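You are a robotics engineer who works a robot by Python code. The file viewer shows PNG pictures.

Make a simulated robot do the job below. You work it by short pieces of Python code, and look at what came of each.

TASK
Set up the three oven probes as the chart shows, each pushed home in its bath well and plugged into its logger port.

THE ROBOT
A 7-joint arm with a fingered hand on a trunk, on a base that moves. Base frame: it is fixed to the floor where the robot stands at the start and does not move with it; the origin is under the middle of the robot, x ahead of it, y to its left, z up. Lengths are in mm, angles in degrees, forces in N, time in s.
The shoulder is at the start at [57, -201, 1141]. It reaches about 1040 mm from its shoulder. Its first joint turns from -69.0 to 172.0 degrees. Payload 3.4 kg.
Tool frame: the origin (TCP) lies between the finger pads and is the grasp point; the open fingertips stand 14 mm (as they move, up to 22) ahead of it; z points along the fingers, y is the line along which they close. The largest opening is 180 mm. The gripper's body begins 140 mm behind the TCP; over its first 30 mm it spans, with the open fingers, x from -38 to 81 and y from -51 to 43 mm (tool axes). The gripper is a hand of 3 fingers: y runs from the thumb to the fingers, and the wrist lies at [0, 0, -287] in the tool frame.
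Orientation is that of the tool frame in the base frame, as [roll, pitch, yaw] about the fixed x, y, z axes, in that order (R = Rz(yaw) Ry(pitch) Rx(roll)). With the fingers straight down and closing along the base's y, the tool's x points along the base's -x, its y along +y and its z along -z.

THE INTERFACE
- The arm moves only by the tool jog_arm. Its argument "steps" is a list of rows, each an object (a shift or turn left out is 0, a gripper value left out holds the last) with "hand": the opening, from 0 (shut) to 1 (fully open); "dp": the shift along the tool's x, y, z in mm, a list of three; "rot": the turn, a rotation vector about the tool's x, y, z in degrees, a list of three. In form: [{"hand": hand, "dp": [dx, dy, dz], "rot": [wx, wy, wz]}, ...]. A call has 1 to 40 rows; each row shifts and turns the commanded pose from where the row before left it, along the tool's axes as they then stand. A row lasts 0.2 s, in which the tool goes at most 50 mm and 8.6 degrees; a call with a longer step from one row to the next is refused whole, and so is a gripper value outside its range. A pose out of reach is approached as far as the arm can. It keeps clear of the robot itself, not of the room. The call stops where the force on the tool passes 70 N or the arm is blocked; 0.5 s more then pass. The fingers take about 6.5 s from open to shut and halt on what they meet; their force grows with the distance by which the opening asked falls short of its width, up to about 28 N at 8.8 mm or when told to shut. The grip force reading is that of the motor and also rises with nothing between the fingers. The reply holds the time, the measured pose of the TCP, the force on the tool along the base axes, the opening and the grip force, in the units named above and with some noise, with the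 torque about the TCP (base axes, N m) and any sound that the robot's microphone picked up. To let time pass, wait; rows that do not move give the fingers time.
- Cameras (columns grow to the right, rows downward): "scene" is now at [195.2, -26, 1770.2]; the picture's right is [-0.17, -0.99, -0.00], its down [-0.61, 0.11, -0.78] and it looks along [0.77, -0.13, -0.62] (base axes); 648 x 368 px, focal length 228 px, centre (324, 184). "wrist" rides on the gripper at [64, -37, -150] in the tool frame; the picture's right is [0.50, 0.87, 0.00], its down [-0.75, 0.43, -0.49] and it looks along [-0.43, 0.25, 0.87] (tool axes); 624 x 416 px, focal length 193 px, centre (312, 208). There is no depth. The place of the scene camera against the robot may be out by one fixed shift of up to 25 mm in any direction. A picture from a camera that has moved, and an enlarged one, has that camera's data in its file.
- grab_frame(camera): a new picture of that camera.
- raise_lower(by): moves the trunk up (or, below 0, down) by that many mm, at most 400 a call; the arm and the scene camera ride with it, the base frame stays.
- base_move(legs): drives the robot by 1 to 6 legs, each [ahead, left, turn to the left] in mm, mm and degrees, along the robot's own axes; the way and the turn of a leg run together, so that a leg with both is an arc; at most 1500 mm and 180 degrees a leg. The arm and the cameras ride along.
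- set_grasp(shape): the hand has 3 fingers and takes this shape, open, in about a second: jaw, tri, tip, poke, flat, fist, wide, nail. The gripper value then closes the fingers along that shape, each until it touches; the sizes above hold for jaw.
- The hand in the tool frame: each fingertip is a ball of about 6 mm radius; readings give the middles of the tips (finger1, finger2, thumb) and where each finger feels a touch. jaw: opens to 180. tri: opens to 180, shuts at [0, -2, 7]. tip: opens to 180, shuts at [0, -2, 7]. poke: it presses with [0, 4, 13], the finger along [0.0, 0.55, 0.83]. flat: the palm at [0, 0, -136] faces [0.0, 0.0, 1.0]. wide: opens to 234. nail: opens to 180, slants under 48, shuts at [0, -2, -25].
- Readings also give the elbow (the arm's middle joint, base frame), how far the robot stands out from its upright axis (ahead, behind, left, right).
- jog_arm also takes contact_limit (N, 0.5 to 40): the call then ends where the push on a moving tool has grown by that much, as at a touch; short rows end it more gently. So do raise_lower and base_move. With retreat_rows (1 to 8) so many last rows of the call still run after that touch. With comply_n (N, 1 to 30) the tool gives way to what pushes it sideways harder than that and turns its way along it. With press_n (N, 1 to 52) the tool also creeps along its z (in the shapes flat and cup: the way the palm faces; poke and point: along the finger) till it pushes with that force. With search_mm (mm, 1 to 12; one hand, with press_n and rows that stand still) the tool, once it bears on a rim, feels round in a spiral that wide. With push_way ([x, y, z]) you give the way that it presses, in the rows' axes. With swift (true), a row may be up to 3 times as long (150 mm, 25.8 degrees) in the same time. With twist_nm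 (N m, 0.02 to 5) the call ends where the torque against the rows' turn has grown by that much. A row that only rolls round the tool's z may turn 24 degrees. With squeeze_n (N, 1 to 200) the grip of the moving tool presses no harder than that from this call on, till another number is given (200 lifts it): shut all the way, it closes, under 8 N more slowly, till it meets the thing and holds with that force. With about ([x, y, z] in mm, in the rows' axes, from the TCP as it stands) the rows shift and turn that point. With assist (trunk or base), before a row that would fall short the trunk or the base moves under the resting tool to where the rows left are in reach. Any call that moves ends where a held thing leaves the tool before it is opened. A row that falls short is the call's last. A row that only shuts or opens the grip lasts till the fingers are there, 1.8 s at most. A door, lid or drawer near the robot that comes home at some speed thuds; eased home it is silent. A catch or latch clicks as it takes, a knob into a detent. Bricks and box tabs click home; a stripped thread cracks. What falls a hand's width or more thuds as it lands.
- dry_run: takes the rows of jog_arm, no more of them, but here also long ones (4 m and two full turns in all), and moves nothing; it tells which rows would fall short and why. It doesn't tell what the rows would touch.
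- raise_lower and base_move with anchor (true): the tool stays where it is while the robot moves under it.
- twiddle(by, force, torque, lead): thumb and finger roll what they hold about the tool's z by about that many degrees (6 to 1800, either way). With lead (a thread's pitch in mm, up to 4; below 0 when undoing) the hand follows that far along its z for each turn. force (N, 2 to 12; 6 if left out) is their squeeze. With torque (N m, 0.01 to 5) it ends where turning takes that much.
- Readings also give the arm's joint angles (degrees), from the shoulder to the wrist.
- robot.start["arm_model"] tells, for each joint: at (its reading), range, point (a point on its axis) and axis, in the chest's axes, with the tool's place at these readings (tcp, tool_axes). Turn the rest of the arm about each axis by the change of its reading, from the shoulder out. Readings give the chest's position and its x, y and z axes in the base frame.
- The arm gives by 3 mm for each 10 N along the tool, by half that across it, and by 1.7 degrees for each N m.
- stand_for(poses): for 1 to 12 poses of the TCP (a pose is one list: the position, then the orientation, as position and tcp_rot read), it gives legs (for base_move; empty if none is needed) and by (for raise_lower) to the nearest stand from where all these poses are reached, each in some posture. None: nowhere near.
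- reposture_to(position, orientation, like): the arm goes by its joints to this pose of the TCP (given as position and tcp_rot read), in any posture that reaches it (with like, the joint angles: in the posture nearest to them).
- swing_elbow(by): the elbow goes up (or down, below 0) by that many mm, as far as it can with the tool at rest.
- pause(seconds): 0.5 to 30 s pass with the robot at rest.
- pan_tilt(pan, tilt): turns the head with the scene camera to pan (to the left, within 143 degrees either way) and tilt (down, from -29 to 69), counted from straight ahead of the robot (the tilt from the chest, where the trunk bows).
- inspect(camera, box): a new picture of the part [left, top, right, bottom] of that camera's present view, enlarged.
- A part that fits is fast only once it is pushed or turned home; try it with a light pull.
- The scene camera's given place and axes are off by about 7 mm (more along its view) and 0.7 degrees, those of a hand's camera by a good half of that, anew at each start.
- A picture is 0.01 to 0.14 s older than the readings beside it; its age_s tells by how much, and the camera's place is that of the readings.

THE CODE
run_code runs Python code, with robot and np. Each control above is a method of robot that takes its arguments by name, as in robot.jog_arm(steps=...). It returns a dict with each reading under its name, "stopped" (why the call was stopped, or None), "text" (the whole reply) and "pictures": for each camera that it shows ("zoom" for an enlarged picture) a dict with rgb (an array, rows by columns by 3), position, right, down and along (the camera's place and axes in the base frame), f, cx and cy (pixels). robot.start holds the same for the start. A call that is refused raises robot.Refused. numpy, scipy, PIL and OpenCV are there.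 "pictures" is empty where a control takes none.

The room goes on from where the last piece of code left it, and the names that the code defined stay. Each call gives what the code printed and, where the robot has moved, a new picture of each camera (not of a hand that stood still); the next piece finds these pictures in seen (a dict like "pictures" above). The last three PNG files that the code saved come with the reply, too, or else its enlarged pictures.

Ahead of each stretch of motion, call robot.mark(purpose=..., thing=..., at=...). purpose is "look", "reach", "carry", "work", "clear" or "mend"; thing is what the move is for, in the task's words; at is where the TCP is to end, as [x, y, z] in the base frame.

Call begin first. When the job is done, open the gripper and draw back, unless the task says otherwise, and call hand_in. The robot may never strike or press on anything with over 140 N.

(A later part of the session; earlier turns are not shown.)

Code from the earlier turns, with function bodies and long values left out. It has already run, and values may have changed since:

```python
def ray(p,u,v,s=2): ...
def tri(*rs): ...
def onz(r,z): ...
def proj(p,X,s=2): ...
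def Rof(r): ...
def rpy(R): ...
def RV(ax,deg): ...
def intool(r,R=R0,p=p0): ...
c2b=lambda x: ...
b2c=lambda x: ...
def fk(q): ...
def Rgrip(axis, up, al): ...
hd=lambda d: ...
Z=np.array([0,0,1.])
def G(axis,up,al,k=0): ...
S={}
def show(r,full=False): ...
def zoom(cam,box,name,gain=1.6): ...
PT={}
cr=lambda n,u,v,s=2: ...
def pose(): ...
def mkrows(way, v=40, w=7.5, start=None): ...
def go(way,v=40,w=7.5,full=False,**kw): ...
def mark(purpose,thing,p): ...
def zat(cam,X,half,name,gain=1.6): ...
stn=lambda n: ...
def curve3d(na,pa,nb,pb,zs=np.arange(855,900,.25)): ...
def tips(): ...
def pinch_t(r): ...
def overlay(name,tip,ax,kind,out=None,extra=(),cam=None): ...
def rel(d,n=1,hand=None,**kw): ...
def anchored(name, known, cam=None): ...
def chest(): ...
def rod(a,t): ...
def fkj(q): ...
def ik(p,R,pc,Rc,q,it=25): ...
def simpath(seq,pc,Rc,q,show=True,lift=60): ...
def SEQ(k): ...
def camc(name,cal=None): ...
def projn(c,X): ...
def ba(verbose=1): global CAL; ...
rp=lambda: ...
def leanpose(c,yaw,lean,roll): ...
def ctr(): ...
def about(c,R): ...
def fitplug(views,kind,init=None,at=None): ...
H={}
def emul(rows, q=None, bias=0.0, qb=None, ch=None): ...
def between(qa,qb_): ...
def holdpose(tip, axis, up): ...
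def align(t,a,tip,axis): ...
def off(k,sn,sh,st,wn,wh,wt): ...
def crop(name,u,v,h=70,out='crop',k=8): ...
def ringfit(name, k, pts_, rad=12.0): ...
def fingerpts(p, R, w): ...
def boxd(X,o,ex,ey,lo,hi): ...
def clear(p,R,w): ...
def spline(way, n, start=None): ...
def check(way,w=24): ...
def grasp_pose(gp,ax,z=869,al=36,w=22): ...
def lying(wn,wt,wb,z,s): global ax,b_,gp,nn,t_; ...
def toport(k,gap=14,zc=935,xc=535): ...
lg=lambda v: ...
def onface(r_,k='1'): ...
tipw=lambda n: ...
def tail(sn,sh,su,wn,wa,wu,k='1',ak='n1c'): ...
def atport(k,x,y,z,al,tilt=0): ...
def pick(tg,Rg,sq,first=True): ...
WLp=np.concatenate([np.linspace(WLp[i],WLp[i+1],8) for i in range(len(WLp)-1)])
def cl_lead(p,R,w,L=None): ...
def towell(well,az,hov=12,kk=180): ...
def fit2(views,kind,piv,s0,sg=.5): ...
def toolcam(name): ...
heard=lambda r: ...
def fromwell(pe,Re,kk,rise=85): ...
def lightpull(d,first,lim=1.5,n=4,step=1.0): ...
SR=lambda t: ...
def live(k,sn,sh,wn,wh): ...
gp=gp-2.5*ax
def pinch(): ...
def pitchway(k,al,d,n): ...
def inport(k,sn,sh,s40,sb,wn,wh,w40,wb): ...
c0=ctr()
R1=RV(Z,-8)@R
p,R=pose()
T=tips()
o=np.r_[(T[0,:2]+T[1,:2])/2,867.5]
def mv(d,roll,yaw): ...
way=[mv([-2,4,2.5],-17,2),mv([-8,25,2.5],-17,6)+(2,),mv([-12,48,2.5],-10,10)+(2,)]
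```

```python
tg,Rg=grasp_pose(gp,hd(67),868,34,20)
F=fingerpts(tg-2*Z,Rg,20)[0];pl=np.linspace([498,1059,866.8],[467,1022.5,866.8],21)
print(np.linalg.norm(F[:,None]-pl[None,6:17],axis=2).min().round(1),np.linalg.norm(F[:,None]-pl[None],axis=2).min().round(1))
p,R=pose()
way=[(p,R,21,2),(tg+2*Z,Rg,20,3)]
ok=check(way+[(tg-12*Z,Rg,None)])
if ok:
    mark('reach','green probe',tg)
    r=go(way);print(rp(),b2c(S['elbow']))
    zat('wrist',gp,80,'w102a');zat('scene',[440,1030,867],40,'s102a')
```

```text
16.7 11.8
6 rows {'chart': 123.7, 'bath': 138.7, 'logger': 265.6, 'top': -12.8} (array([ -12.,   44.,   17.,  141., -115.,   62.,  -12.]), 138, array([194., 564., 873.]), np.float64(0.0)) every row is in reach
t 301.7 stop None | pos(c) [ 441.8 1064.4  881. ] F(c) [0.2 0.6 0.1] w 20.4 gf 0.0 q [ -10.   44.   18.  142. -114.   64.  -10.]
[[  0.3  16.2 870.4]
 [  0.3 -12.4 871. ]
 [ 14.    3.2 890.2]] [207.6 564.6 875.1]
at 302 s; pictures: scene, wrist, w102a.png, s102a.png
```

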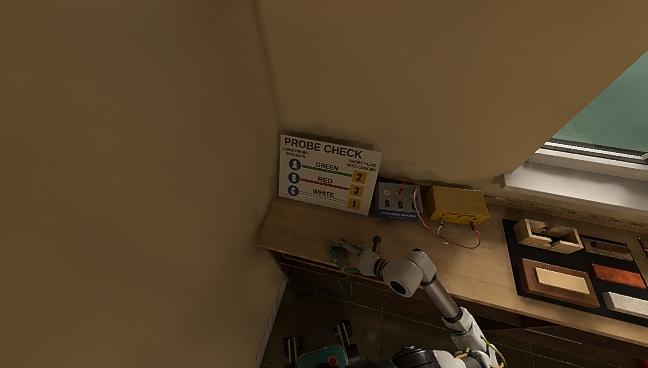

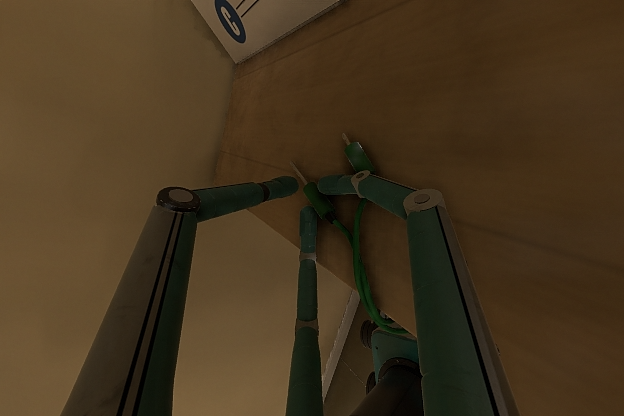

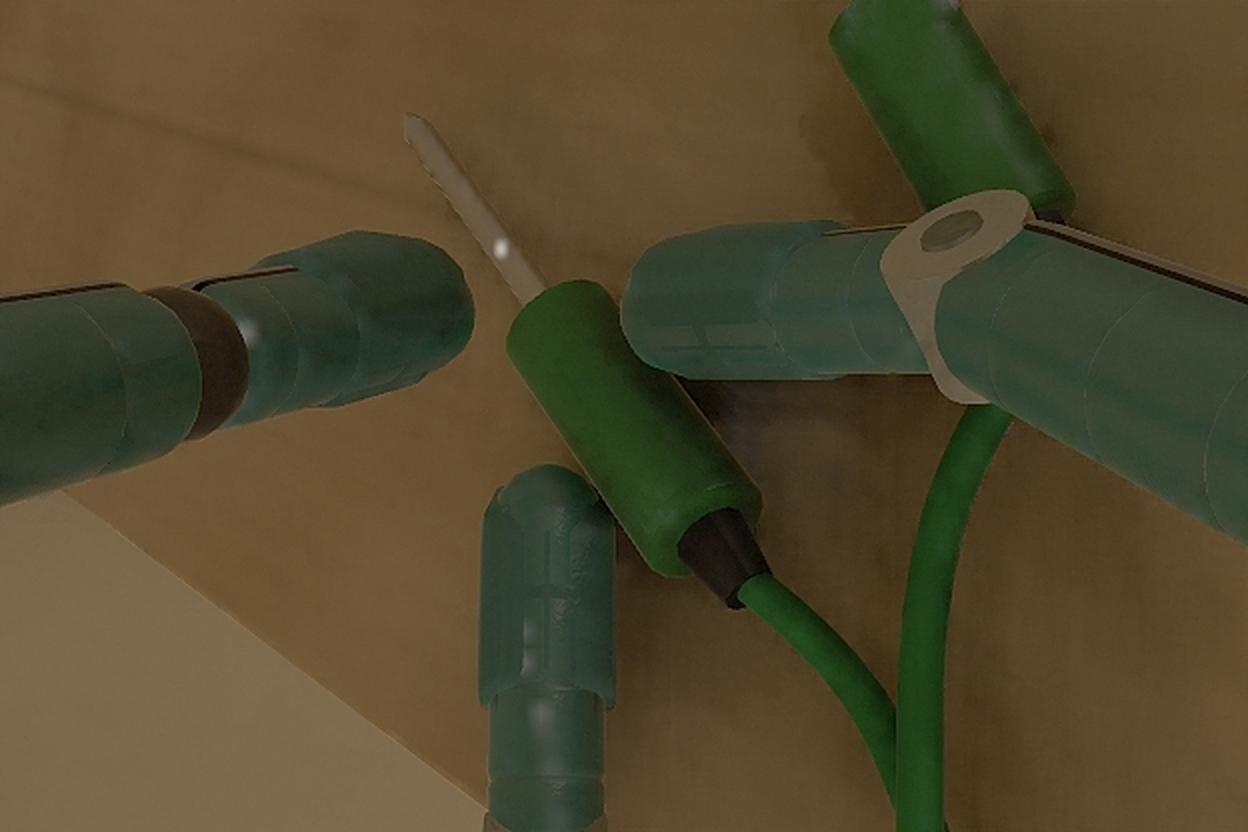

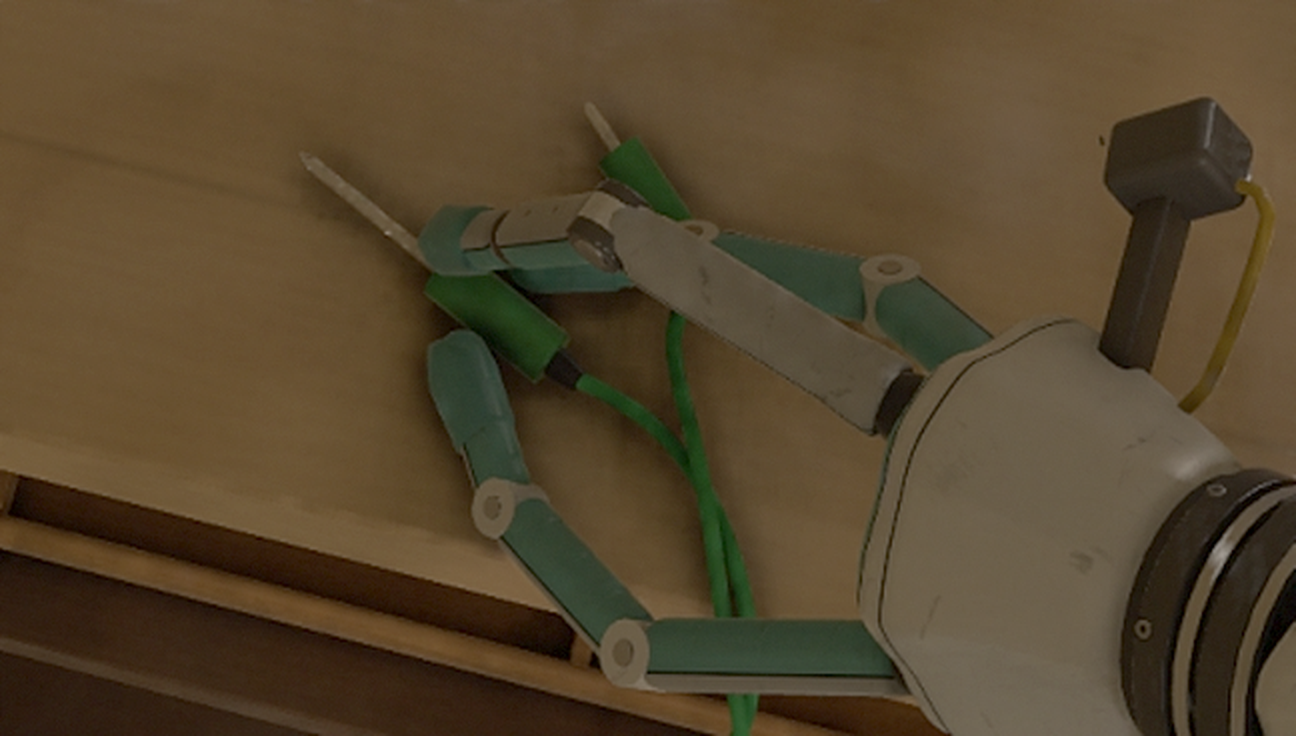

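```python
lying('w102a',(407,113),(750,590),867.5,66)
tg,Rg=grasp_pose(gp,hd(65.5),868,34,20)
print(robot.dry_run(steps=mkrows([(tg-12*Z,Rg,None)]))['text'].split('\n')[0])
r=go([(tg+0.5*Z,Rg,20,1),(tg-4*Z,Rg,20),(tg-9*Z,Rg,20),(tg-12*Z,Rg,0),(tg-12*Z,Rg,0)],squeeze_n=2);print(rp(),S['fingertips'],S['touch'])
zat('wrist',gp,80,'w103a')
```

```text
tip [ 467.  1120.6  867.5] boot [ 428.1 1042.4  867.5] len 87.4 heading 63.6
[[  6.9  16.1 870.4]
 [  4.8 -12.5 871. ]
 [ 19.7   2.1 890.2]]
every row is in reach
t 303.4 stop None | pos(c) [ 434.1 1060.   871.4] F(c) [-2.3 -2.9 12.3] w 11.5 gf 2.1 q [ -13.   43.   19.  143. -116.   63.  -10.]
[[  2.6   8.3 866.7]
 [  1.6 -14.5 867.1]
 [ 10.3  -2.6 878.3]] [[11.0, 1.2, 6.7], [-11.8, 0.9, 6.2], [0.4, -12.9, 7.0]] [[12.5, 3.9, 6.4], [-15.2, 5.9, 6.1], [-0.2, -9.0, 10.2]]
at 304 s; pictures: scene, wrist, w103a.png
```

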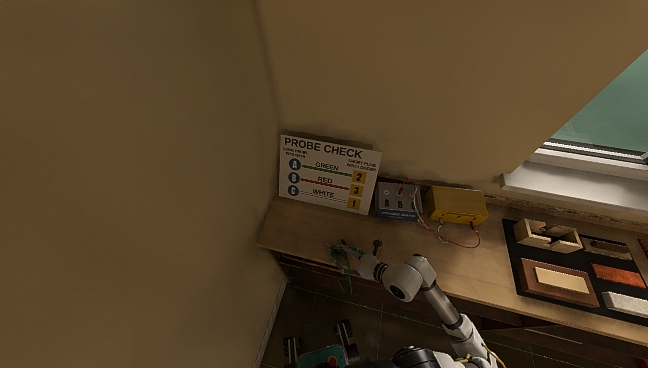

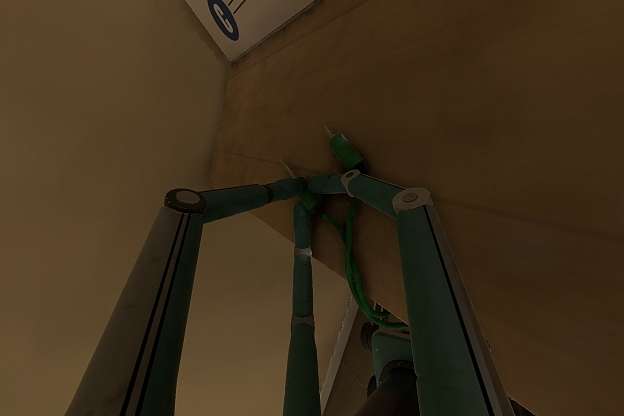

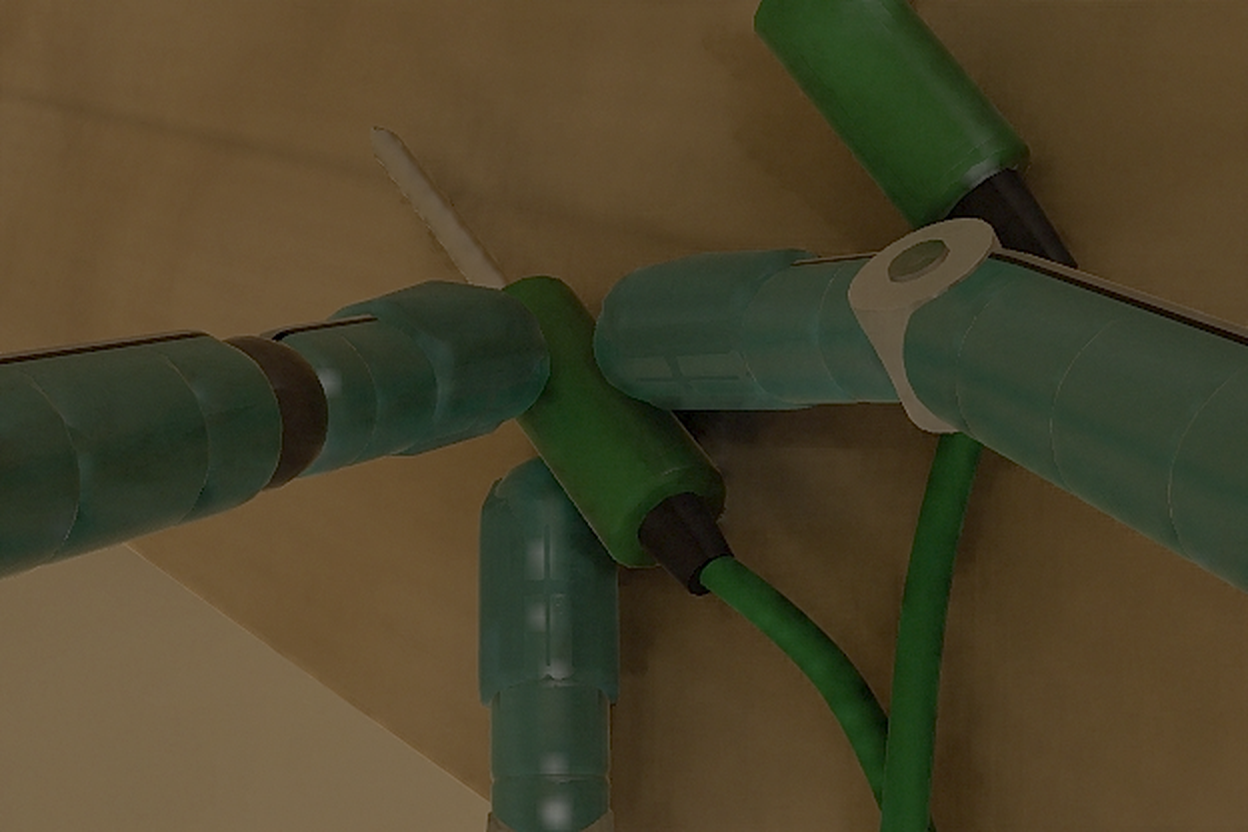

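```python
p,R=pose()
way=[(p+[0,-2,16],R,None,2),(p+[28,2,40],R,None,3)]
mark('carry','green probe to well A',way[-1][0]-8*Z)
r=go(way)
print(S['fingertips'],S['touch'],b2c(S['elbow']))
zat('wrist',ctr(),70,'w104a');zat('scene',ctr(),40,'s104a');zoom('scene',[280,200,440,310],'s104b')
```

```text
t 305.2 stop None | pos(c) [ 463.9 1062.6  905.9] F(c) [-0.6  0.1  0.2] w 9.8 gf 2.7 q [  -4.   47.   18.  140. -112.   67.   -6.]
[[10.5, 4.9, 7.7], [-13.2, 5.5, 6.2], [-0.7, -9.5, 7.2]] [[6.0, 4.8, 8.6], [-7.5, 4.2, 6.6], [0.2, -3.8, 10.2]] [238.4 568.1 882.8]
at 307 s; pictures: scene, wrist, w104a.png, s104a.png, s104b.png
```

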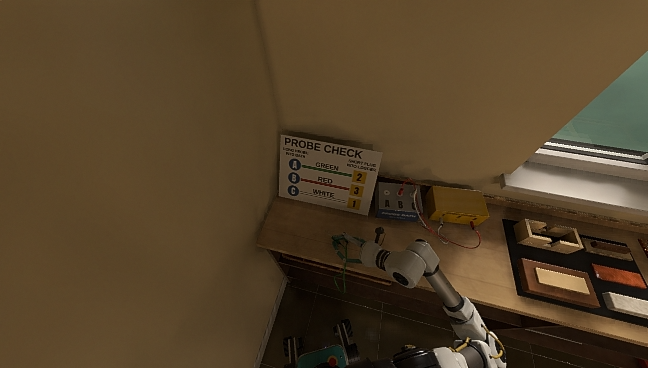

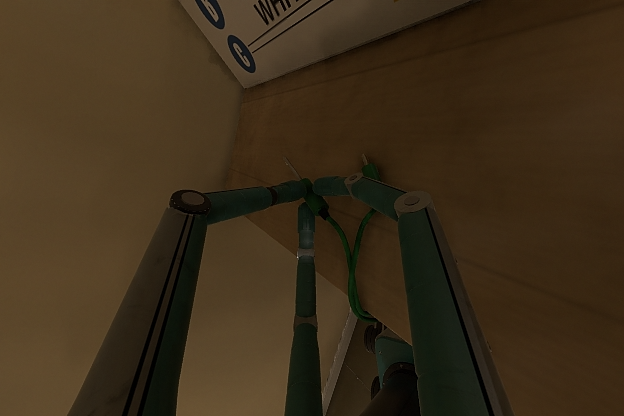

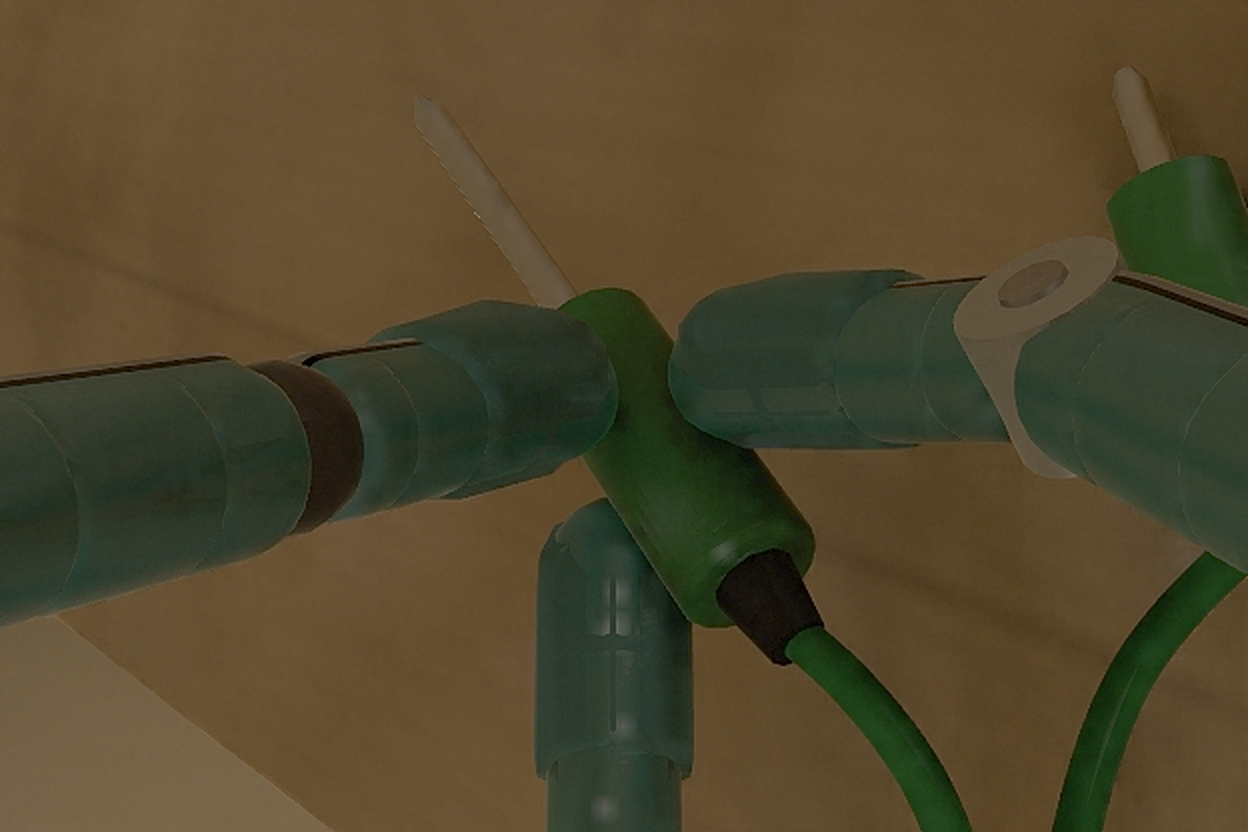

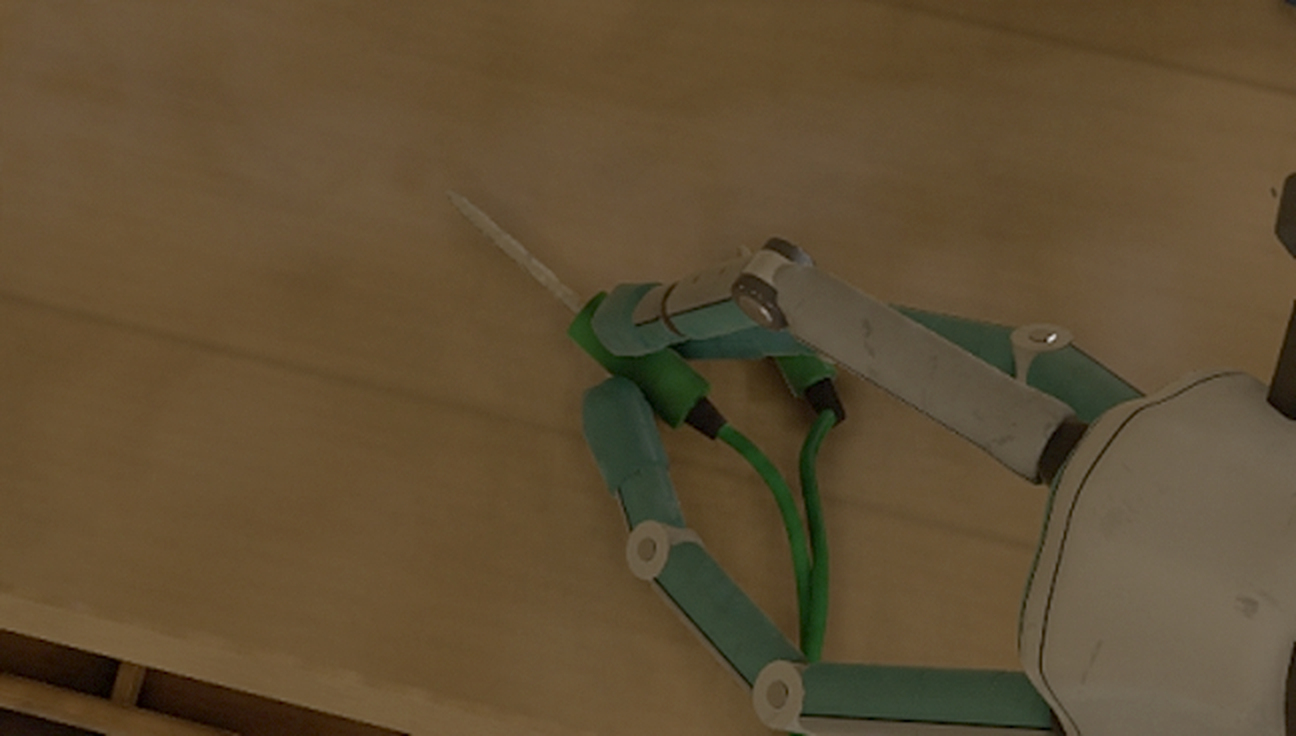

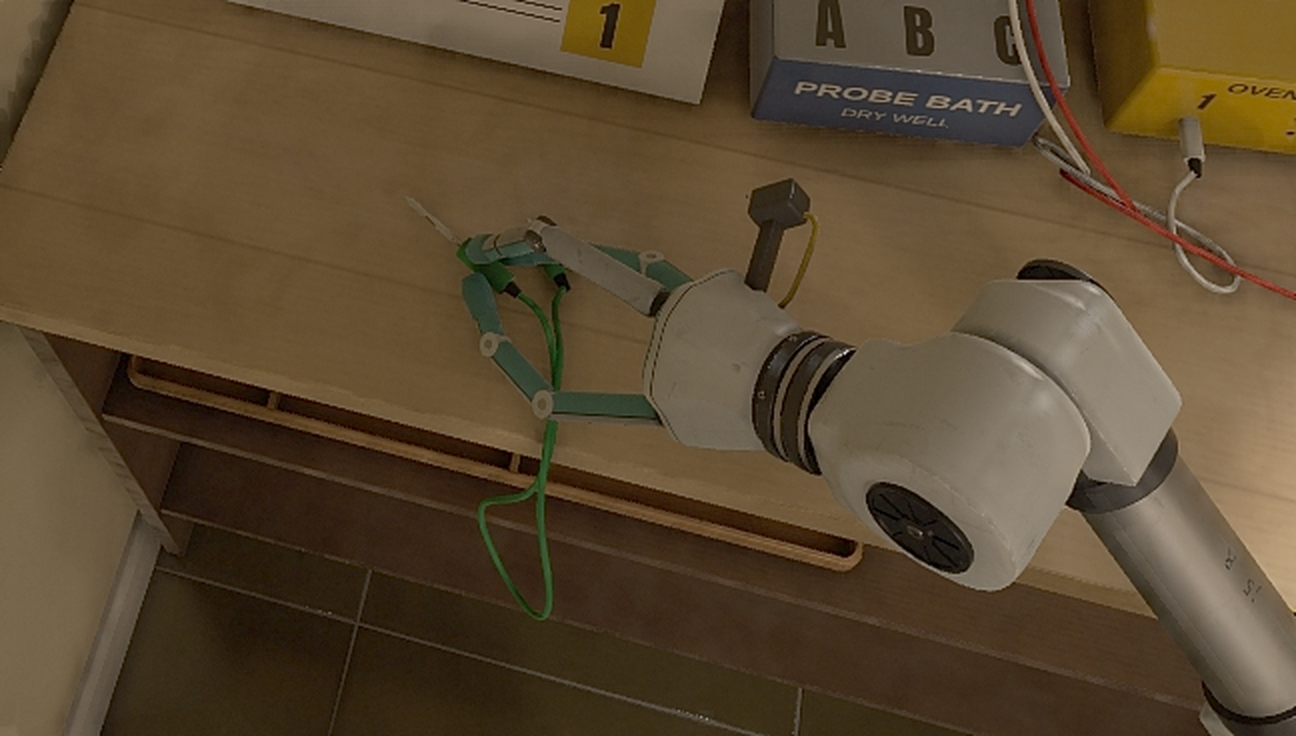

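```python
t_,a_=fitplug([(camc('s104a'),{0:(445,191),'b':(721,431)}),(camc('w104a'),{0:(416,96),'b':(799,645)})],'L')
t_,a_=fit2([(camc('w104a'),{0:(416,96),'b':(799,645)})],'L',[0,5.5,7],65)
RL=np.array([PT['B'],PT['B']+42*Z,[715,852,1000],[735,841,996],[751,821,982],[735,805,970],[710,793,962]]);RLp=np.concatenate([np.linspace(RL[i],RL[i+1],8) for i in range(len(RL)-1)]);OB=np.r_[WLp,RLp]
def chartd(X):
    nC=np.array([-.866,0,.5]);d=X-[612,961,863];return np.hypot(max(0,d@nC),max(0,-d[1]))
for az in(-105,-115,-125):
    way=towell('A',az,14,180)
    print(az,[float(cl_lead(*holdpose(PT['A']+h*Z,-Z,hd(az)),18,OB)) for h in(14,0,-10,-23)],'tip-chart',round(min(chartd(w[0]+w[1]@H['t']) for w in way)));check(way,14)
rows=mkrows(towell('A',-115,14,180),v=49,w=8.55)
for i in range(2,len(rows)+1,4): print(i,emul(rows[:i]))
```

```text
tip [ 494.  1122.8  897.5] axis [0.476, 0.879, 0.023] | tool: tip [  2.6 -30.8  60.4] alpha 35.4 side 4.0 s 65.7 at [-2.   7.2  7. ] res 9.9
tip [ 493.1 1121.4  897.8] axis [0.47, 0.883, 0.013] tool tip [  2.3 -30.   58.9] alpha 34.9 side 3.6 piv [-1.8  7.1  5.7] res 3.6
-105 [28.9, 19.3, 13.8, 5.7] tip-chart 15
24 rows {'chart': 43.7, 'bath': 58.4, 'logger': 139.6, 'top': 54.4} (array([ 46.,  60.,   4.,  90., -99., 104., 143.]), 80, array([ 403.,  605., 1012.]), np.float64(0.0)) every row is in reach
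-115 [33.0, 25.1, 21.8, 17.1] tip-chart 16
24 rows {'chart': 44.2, 'bath': 58.4, 'logger': 145.2, 'top': 54.4} (array([  44.,   57.,   10.,   96., -106.,  106.,  154.]), 77, array([402., 617., 992.]), np.float64(0.0)) every row is in reach
-125 [37.1, 30.6, 28.3, 27.2] tip-chart 18
24 rows {'chart': 44.8, 'bath': 58.4, 'logger': 150.3, 'top': 54.4} (array([  44.,   52.,   14.,  102., -115.,  111.,  163.]), 73, array([406., 638., 971.]), np.float64(0.0)) every row is in reach
2 (array([   7.,   49.,   16.,  140., -110.,   77.,   14.]), 107, array([283., 585., 893.]), np.float64(0.0))
6 (array([  23.,   52.,   13.,  133., -103.,   90.,   46.]), 77, array([345., 605., 925.]), np.float64(0.0))
10 (array([ 33.,  55.,  12., 122., -99.,  98.,  71.]), 77, array([375., 610., 956.]), np.float64(0.0))
14 (array([ 39.,  57.,  10., 110., -98., 102.,  92.]), 77, array([391., 610., 980.]), np.float64(0.0))
18 (array([  44.,   57.,    8.,   99., -100.,  105.,  113.]), 77, array([401., 613., 995.]), np.float64(0.0))
22 (array([  46.,   57.,    8.,   93., -103.,  107.,  137.]), 77, array([407., 619., 998.]), np.float64(0.0))
at 312 s; pictures: scene, wrist
```

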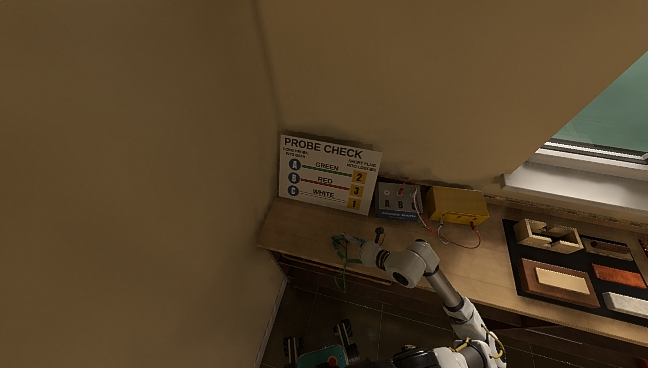

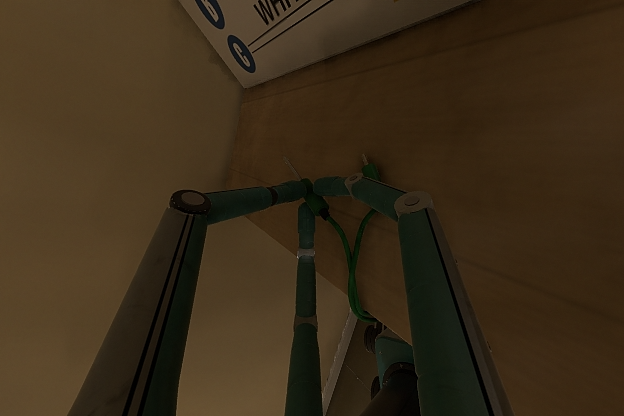

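```python
mark('carry','green probe to well A (elbow clear of the counter)',pose()[0])
r=show(robot.swing_elbow(by=160));print(b2c(S['elbow']),S['touch'])
def towell(well,az,hov=12,kk=180,bow=0):
    p,R=pose();pe,Re=holdpose(PT[well]+[0,0,hov],-Z,hd(az));h0=np.degrees(np.arctan2(R[1,2],R[0,2]));a0=np.degrees(np.arcsin(-R[2,2]));a1=np.degrees(np.arcsin(-Re[2,2]));way=[]
    for t in np.linspace(0,1,13)[1:-1]:
        s_=t*t*(3-2*t);x=p+(pe-p)*s_;x[2]=p[2]+(pe[2]-p[2])*(1-(1-t)**2.2)+14*np.sin(np.pi*t);x[1]-=bow*np.sin(np.pi*t)**2
        way.append((x,G(hd(h0+(az+180-h0)*t),Z,a0+(a1-a0)*(1-(1-t)**2),kk*t),None))
    return way+[(pe,Re,None)]
way=towell('A',-113,14,180,35)
print('tip-chart',[round(chartd(w[0]+w[1]@H['t'])) for w in way],[(w[0]+w[1]@H['t']).round().tolist() for w in way[5:]],[float(cl_lead(w[0],w[1],12,OB)) for w in way]);check(way,14)
```

```text
t 313.9 stop None | pos(c) [ 464.9 1061.9  904.2] F(c) [-0.1 -0.3 -0.8] w 9.1 gf 2.4 q [ -14.   74.   17.  140. -112.   43.   10.]
[ 287.5  502.  1033.7] [[6.2, 5.4, 7.6], [-7.6, 4.6, 7.4], [-0.6, -3.2, 10.4]]
tip-chart [119, 113, 100, 84, 66, 46, 33, 37, 47, 53, 55, 55] [[619.0, 967.0, 967.0], [642.0, 943.0, 969.0], [662.0, 925.0, 970.0], [678.0, 914.0, 969.0], [688.0, 908.0, 967.0], [693.0, 906.0, 964.0], [694.0, 906.0, 960.0]] [229.8, 219.6, 204.1, 175.4, 137.3, 104.3, 78.0, 59.6, 47.4, 40.1, 34.7, 34.0]
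24 rows {'chart': 51.2, 'bath': 57.7, 'logger': 140.7, 'top': 49.4} (array([ -7.,  98.,  22.,  96., -68.,  65., 149.]), 201, array([ 337.,  518., 1195.]), np.float64(0.0)) every row is in reach
at 314 s; pictures: scene, wrist
```

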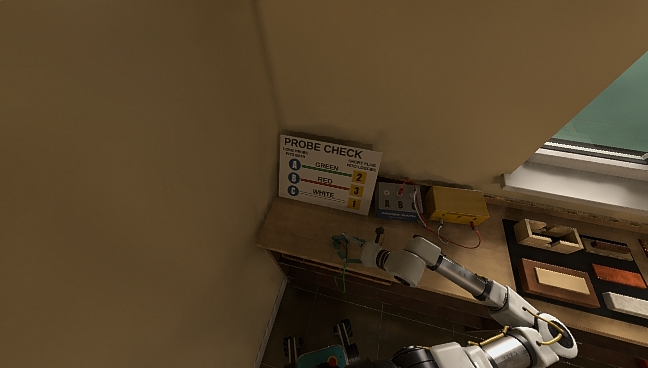

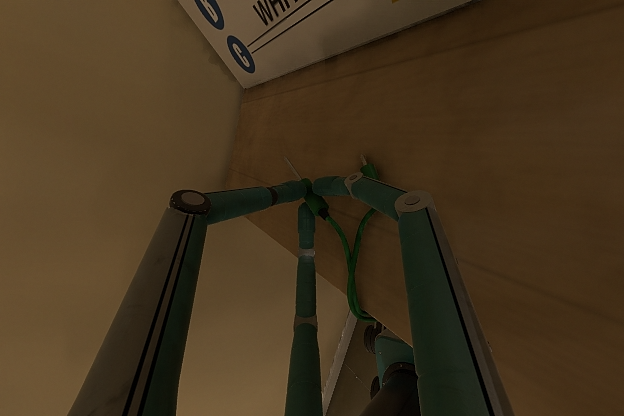

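```python
mark('carry','green probe to well A',way[-1][0])
r=go(way[:6],w=8.5)
print(S['fingertips'],S['touch'],heard(r))
zoom('scene',[300,180,460,310],'s105a');zat('wrist',ctr(),70,'w105a')
```

```text
t 317.6 stop None | pos(c) [ 573.4  946.1 1014.8] F(c) [ 0.   0.  -1.1] w 9.2 gf 1.9 q [ -3.  82.  30. 116. -79.  72.  75.]
[[10.3, 5.1, 7.8], [-12.4, 4.9, 7.8], [-0.7, -9.5, 7.2]] [[5.8, 4.6, 8.8], [-6.9, 5.3, 7.4], [-0.1, -3.4, 10.1]] []
at 318 s; pictures: scene, wrist, s105a.png, w105a.png
```

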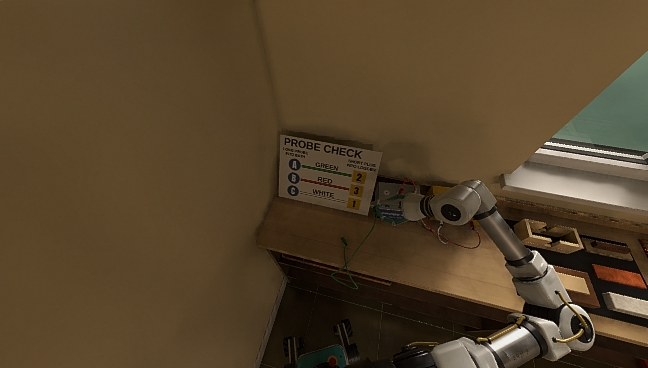

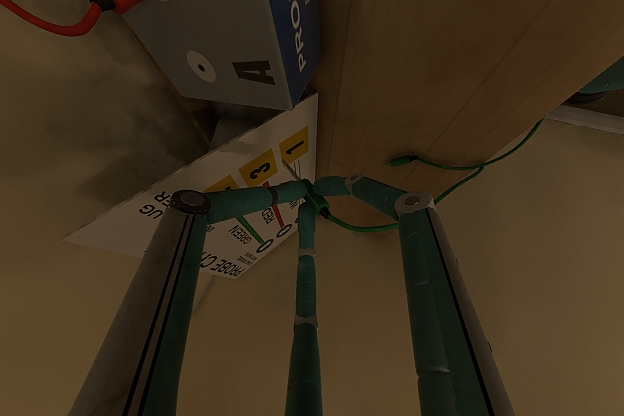

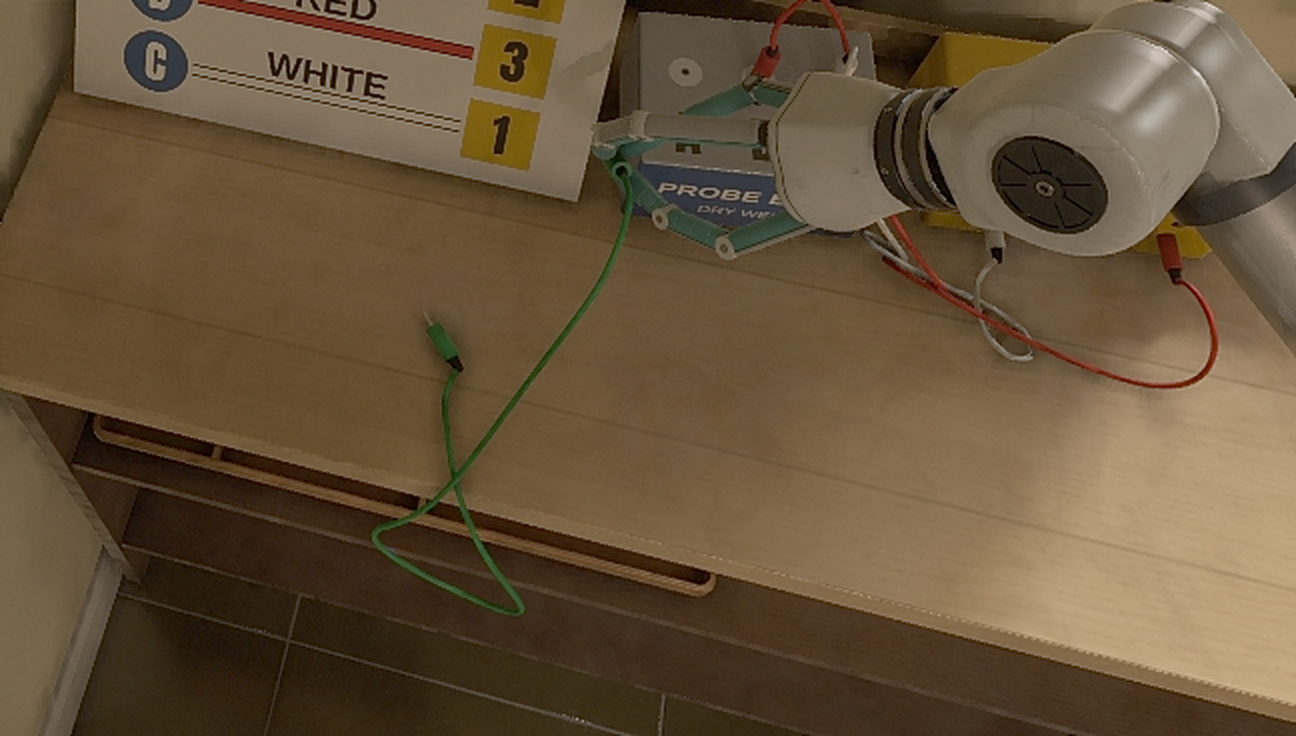

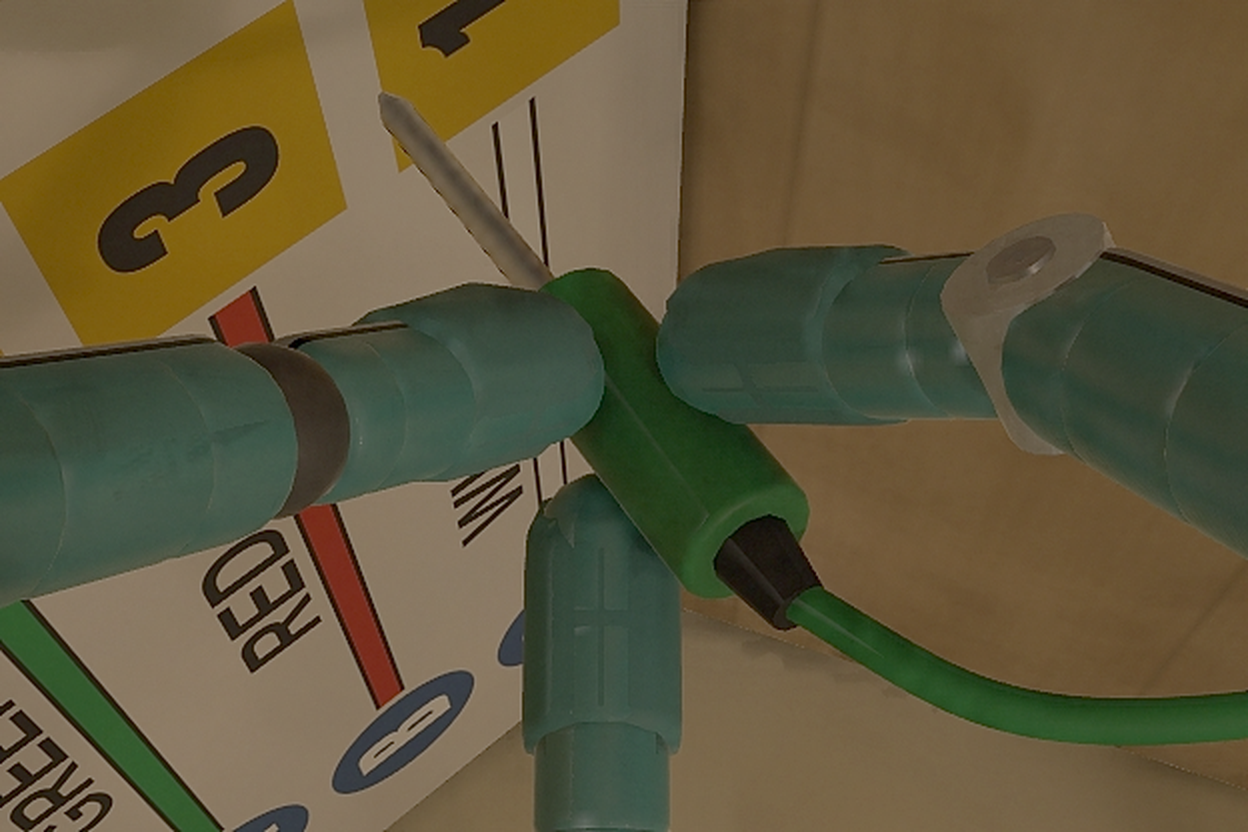

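```python
t_,a_=fit2([(camc('w105a'),{0:(380,93),'b':(799,607)})],'L',[0,5.5,7],65)
pe,Re=holdpose(PT['A']+[0,0.5,14],-Z,hd(-113))
r=go(way[6:11]+[(pe,Re,None)],w=8.5)
print(S['fingertips'],S['touch'],heard(r))
zat('wrist',PT['A']+35*Z,70,'w106a');zat('scene',PT['A']+40*Z,26,'s106a');zoom('scene',[300,170,460,300],'s106b')
```

```text
tip [619.2 966.7 969.7] axis [0.754, 0.216, -0.62] tool tip [  0.7 -33.7  58.5] alpha 37.2 side 1.1 piv [-0.6  5.6  6.7] res 1.2
t 321.7 stop None | pos(c) [ 690.9  898.1 1027.9] F(c) [0.4 0.1 0.8] w 9.2 gf 2.3 q [ -9.  98.  23.  94. -63.  64. 145.]
[[11.4, 4.2, 6.9], [-12.4, 4.9, 7.8], [-0.7, -9.5, 7.2]] [[7.2, 4.1, 7.3], [-6.9, 4.5, 8.8], [-0.6, -4.0, 9.7]] []
at 322 s; pictures: scene, wrist, w106a.png, s106a.png, s106b.png
```

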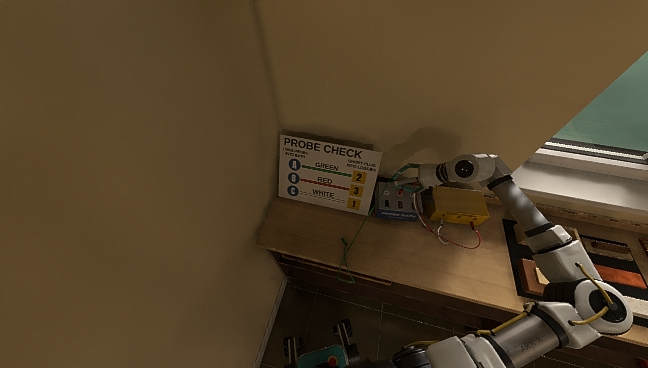

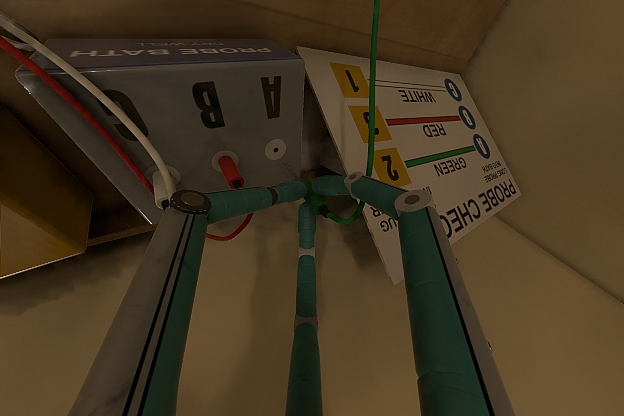

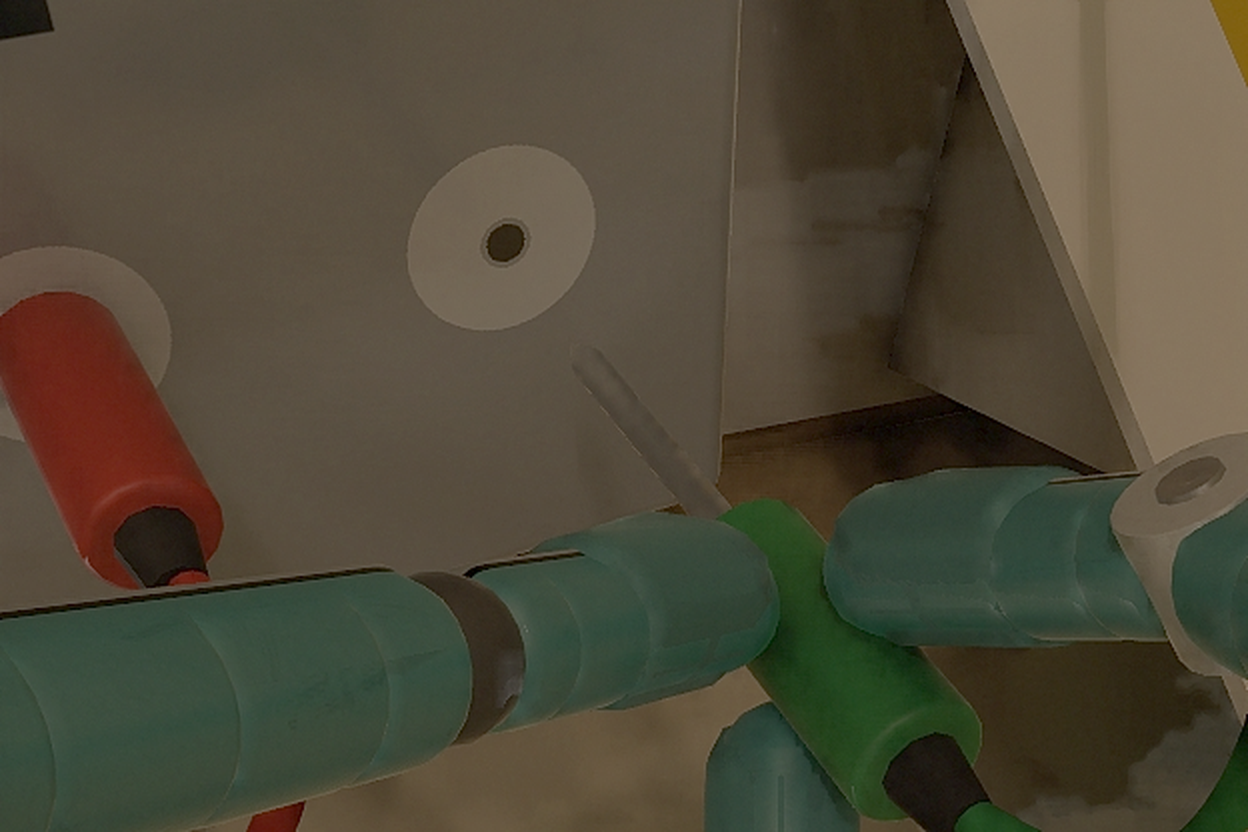

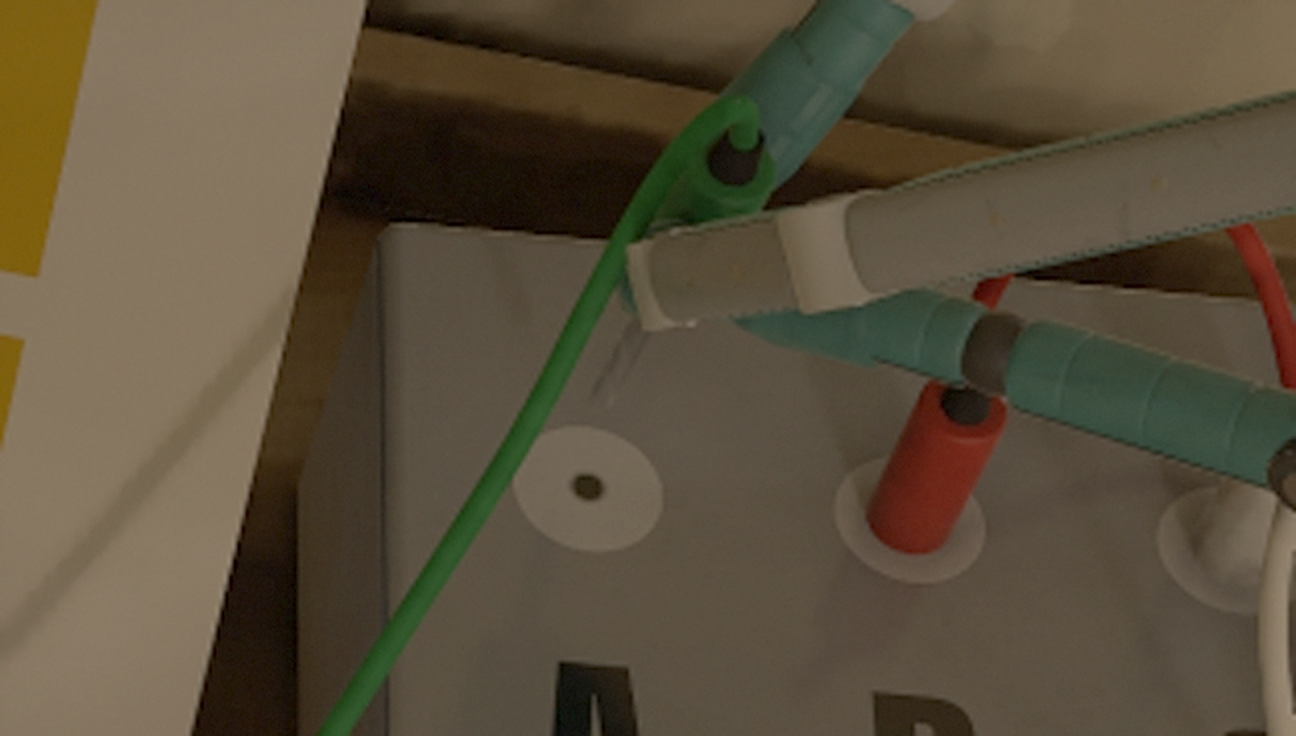

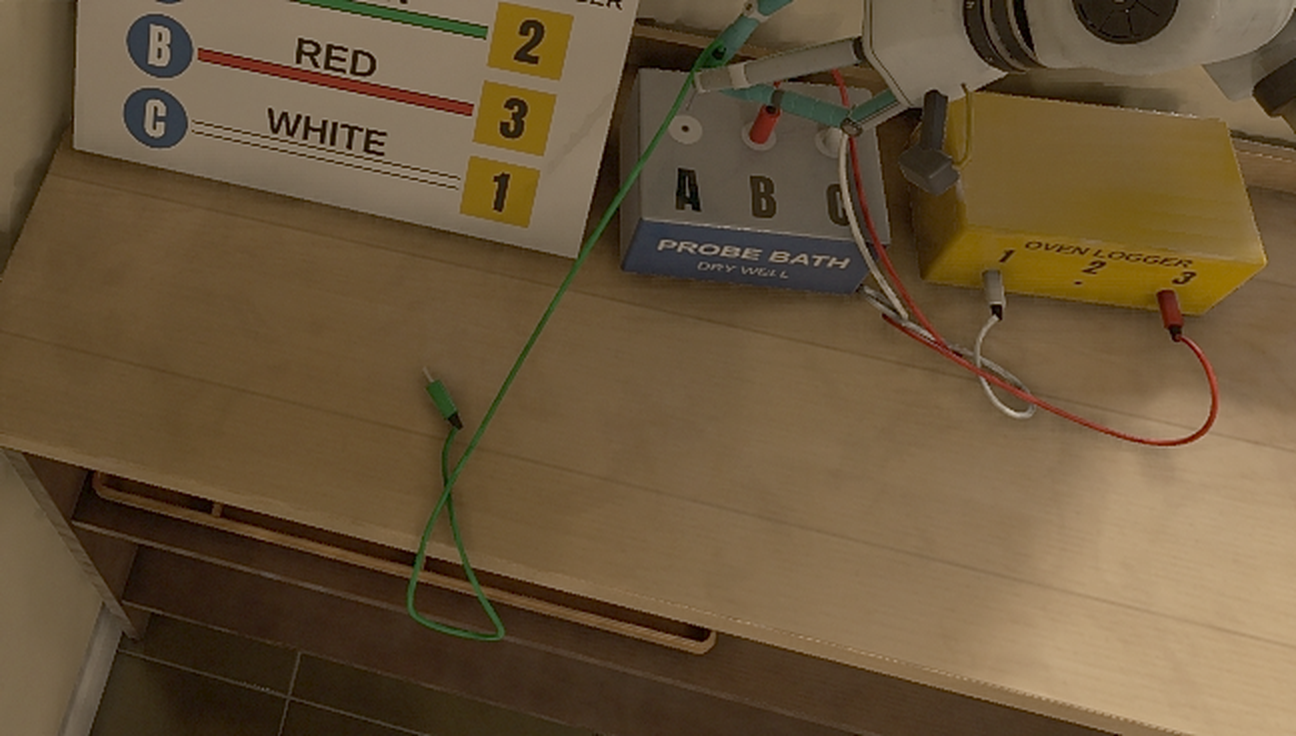

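```python
cw=camc('w106a');PT['L']=onz(ray(cw,505,243),946.1);x=PT['L'].copy();print(x)
cs=anchored('s106a',{'L':(589,487)})
t_,a_=fit2([(cw,{0:(574,342),'b':(970,820)}),(cs,{0:(597,407),'b':(741,143)})],'L',[0,5.5,7],65,sg=1.5)
print(t_-x)
off('A','s106a',(589,487),(597,407),'w106a',(505,243),(574,342))
pe,Re=align(t_,a_,x+[0,0,3.5],-Z)
mark('carry','green probe to well A',pe)
r=go([(pe,Re,None,3),(pe,Re,None,1)])
zat('wrist',PT['A']+25*Z,50,'w107a');zat('scene',PT['A']+10*Z,14,'s107a')
```

```text
[692.5 907.7 946.1]
tip [697.6 910.1 961. ] axis [0.074, 0.049, -0.996] tool tip [  0.2 -29.8  61.4] alpha 33.1 side -1.5 piv [1.9 5.7 6.9] res 1.6
[ 5.   2.4 14.9]
offset [ 5.1  2.4 15.2] [0.3, 0.3]
t 322.8 stop None | pos(c) [ 690.7  900.1 1017.1] F(c) [ 1.2 -0.4 -0.9] w 9.2 gf 1.9 q [-13. 104.  22.  91. -58.  64. 144.]
at 323 s; pictures: scene, wrist, w107a.png, s107a.png
```

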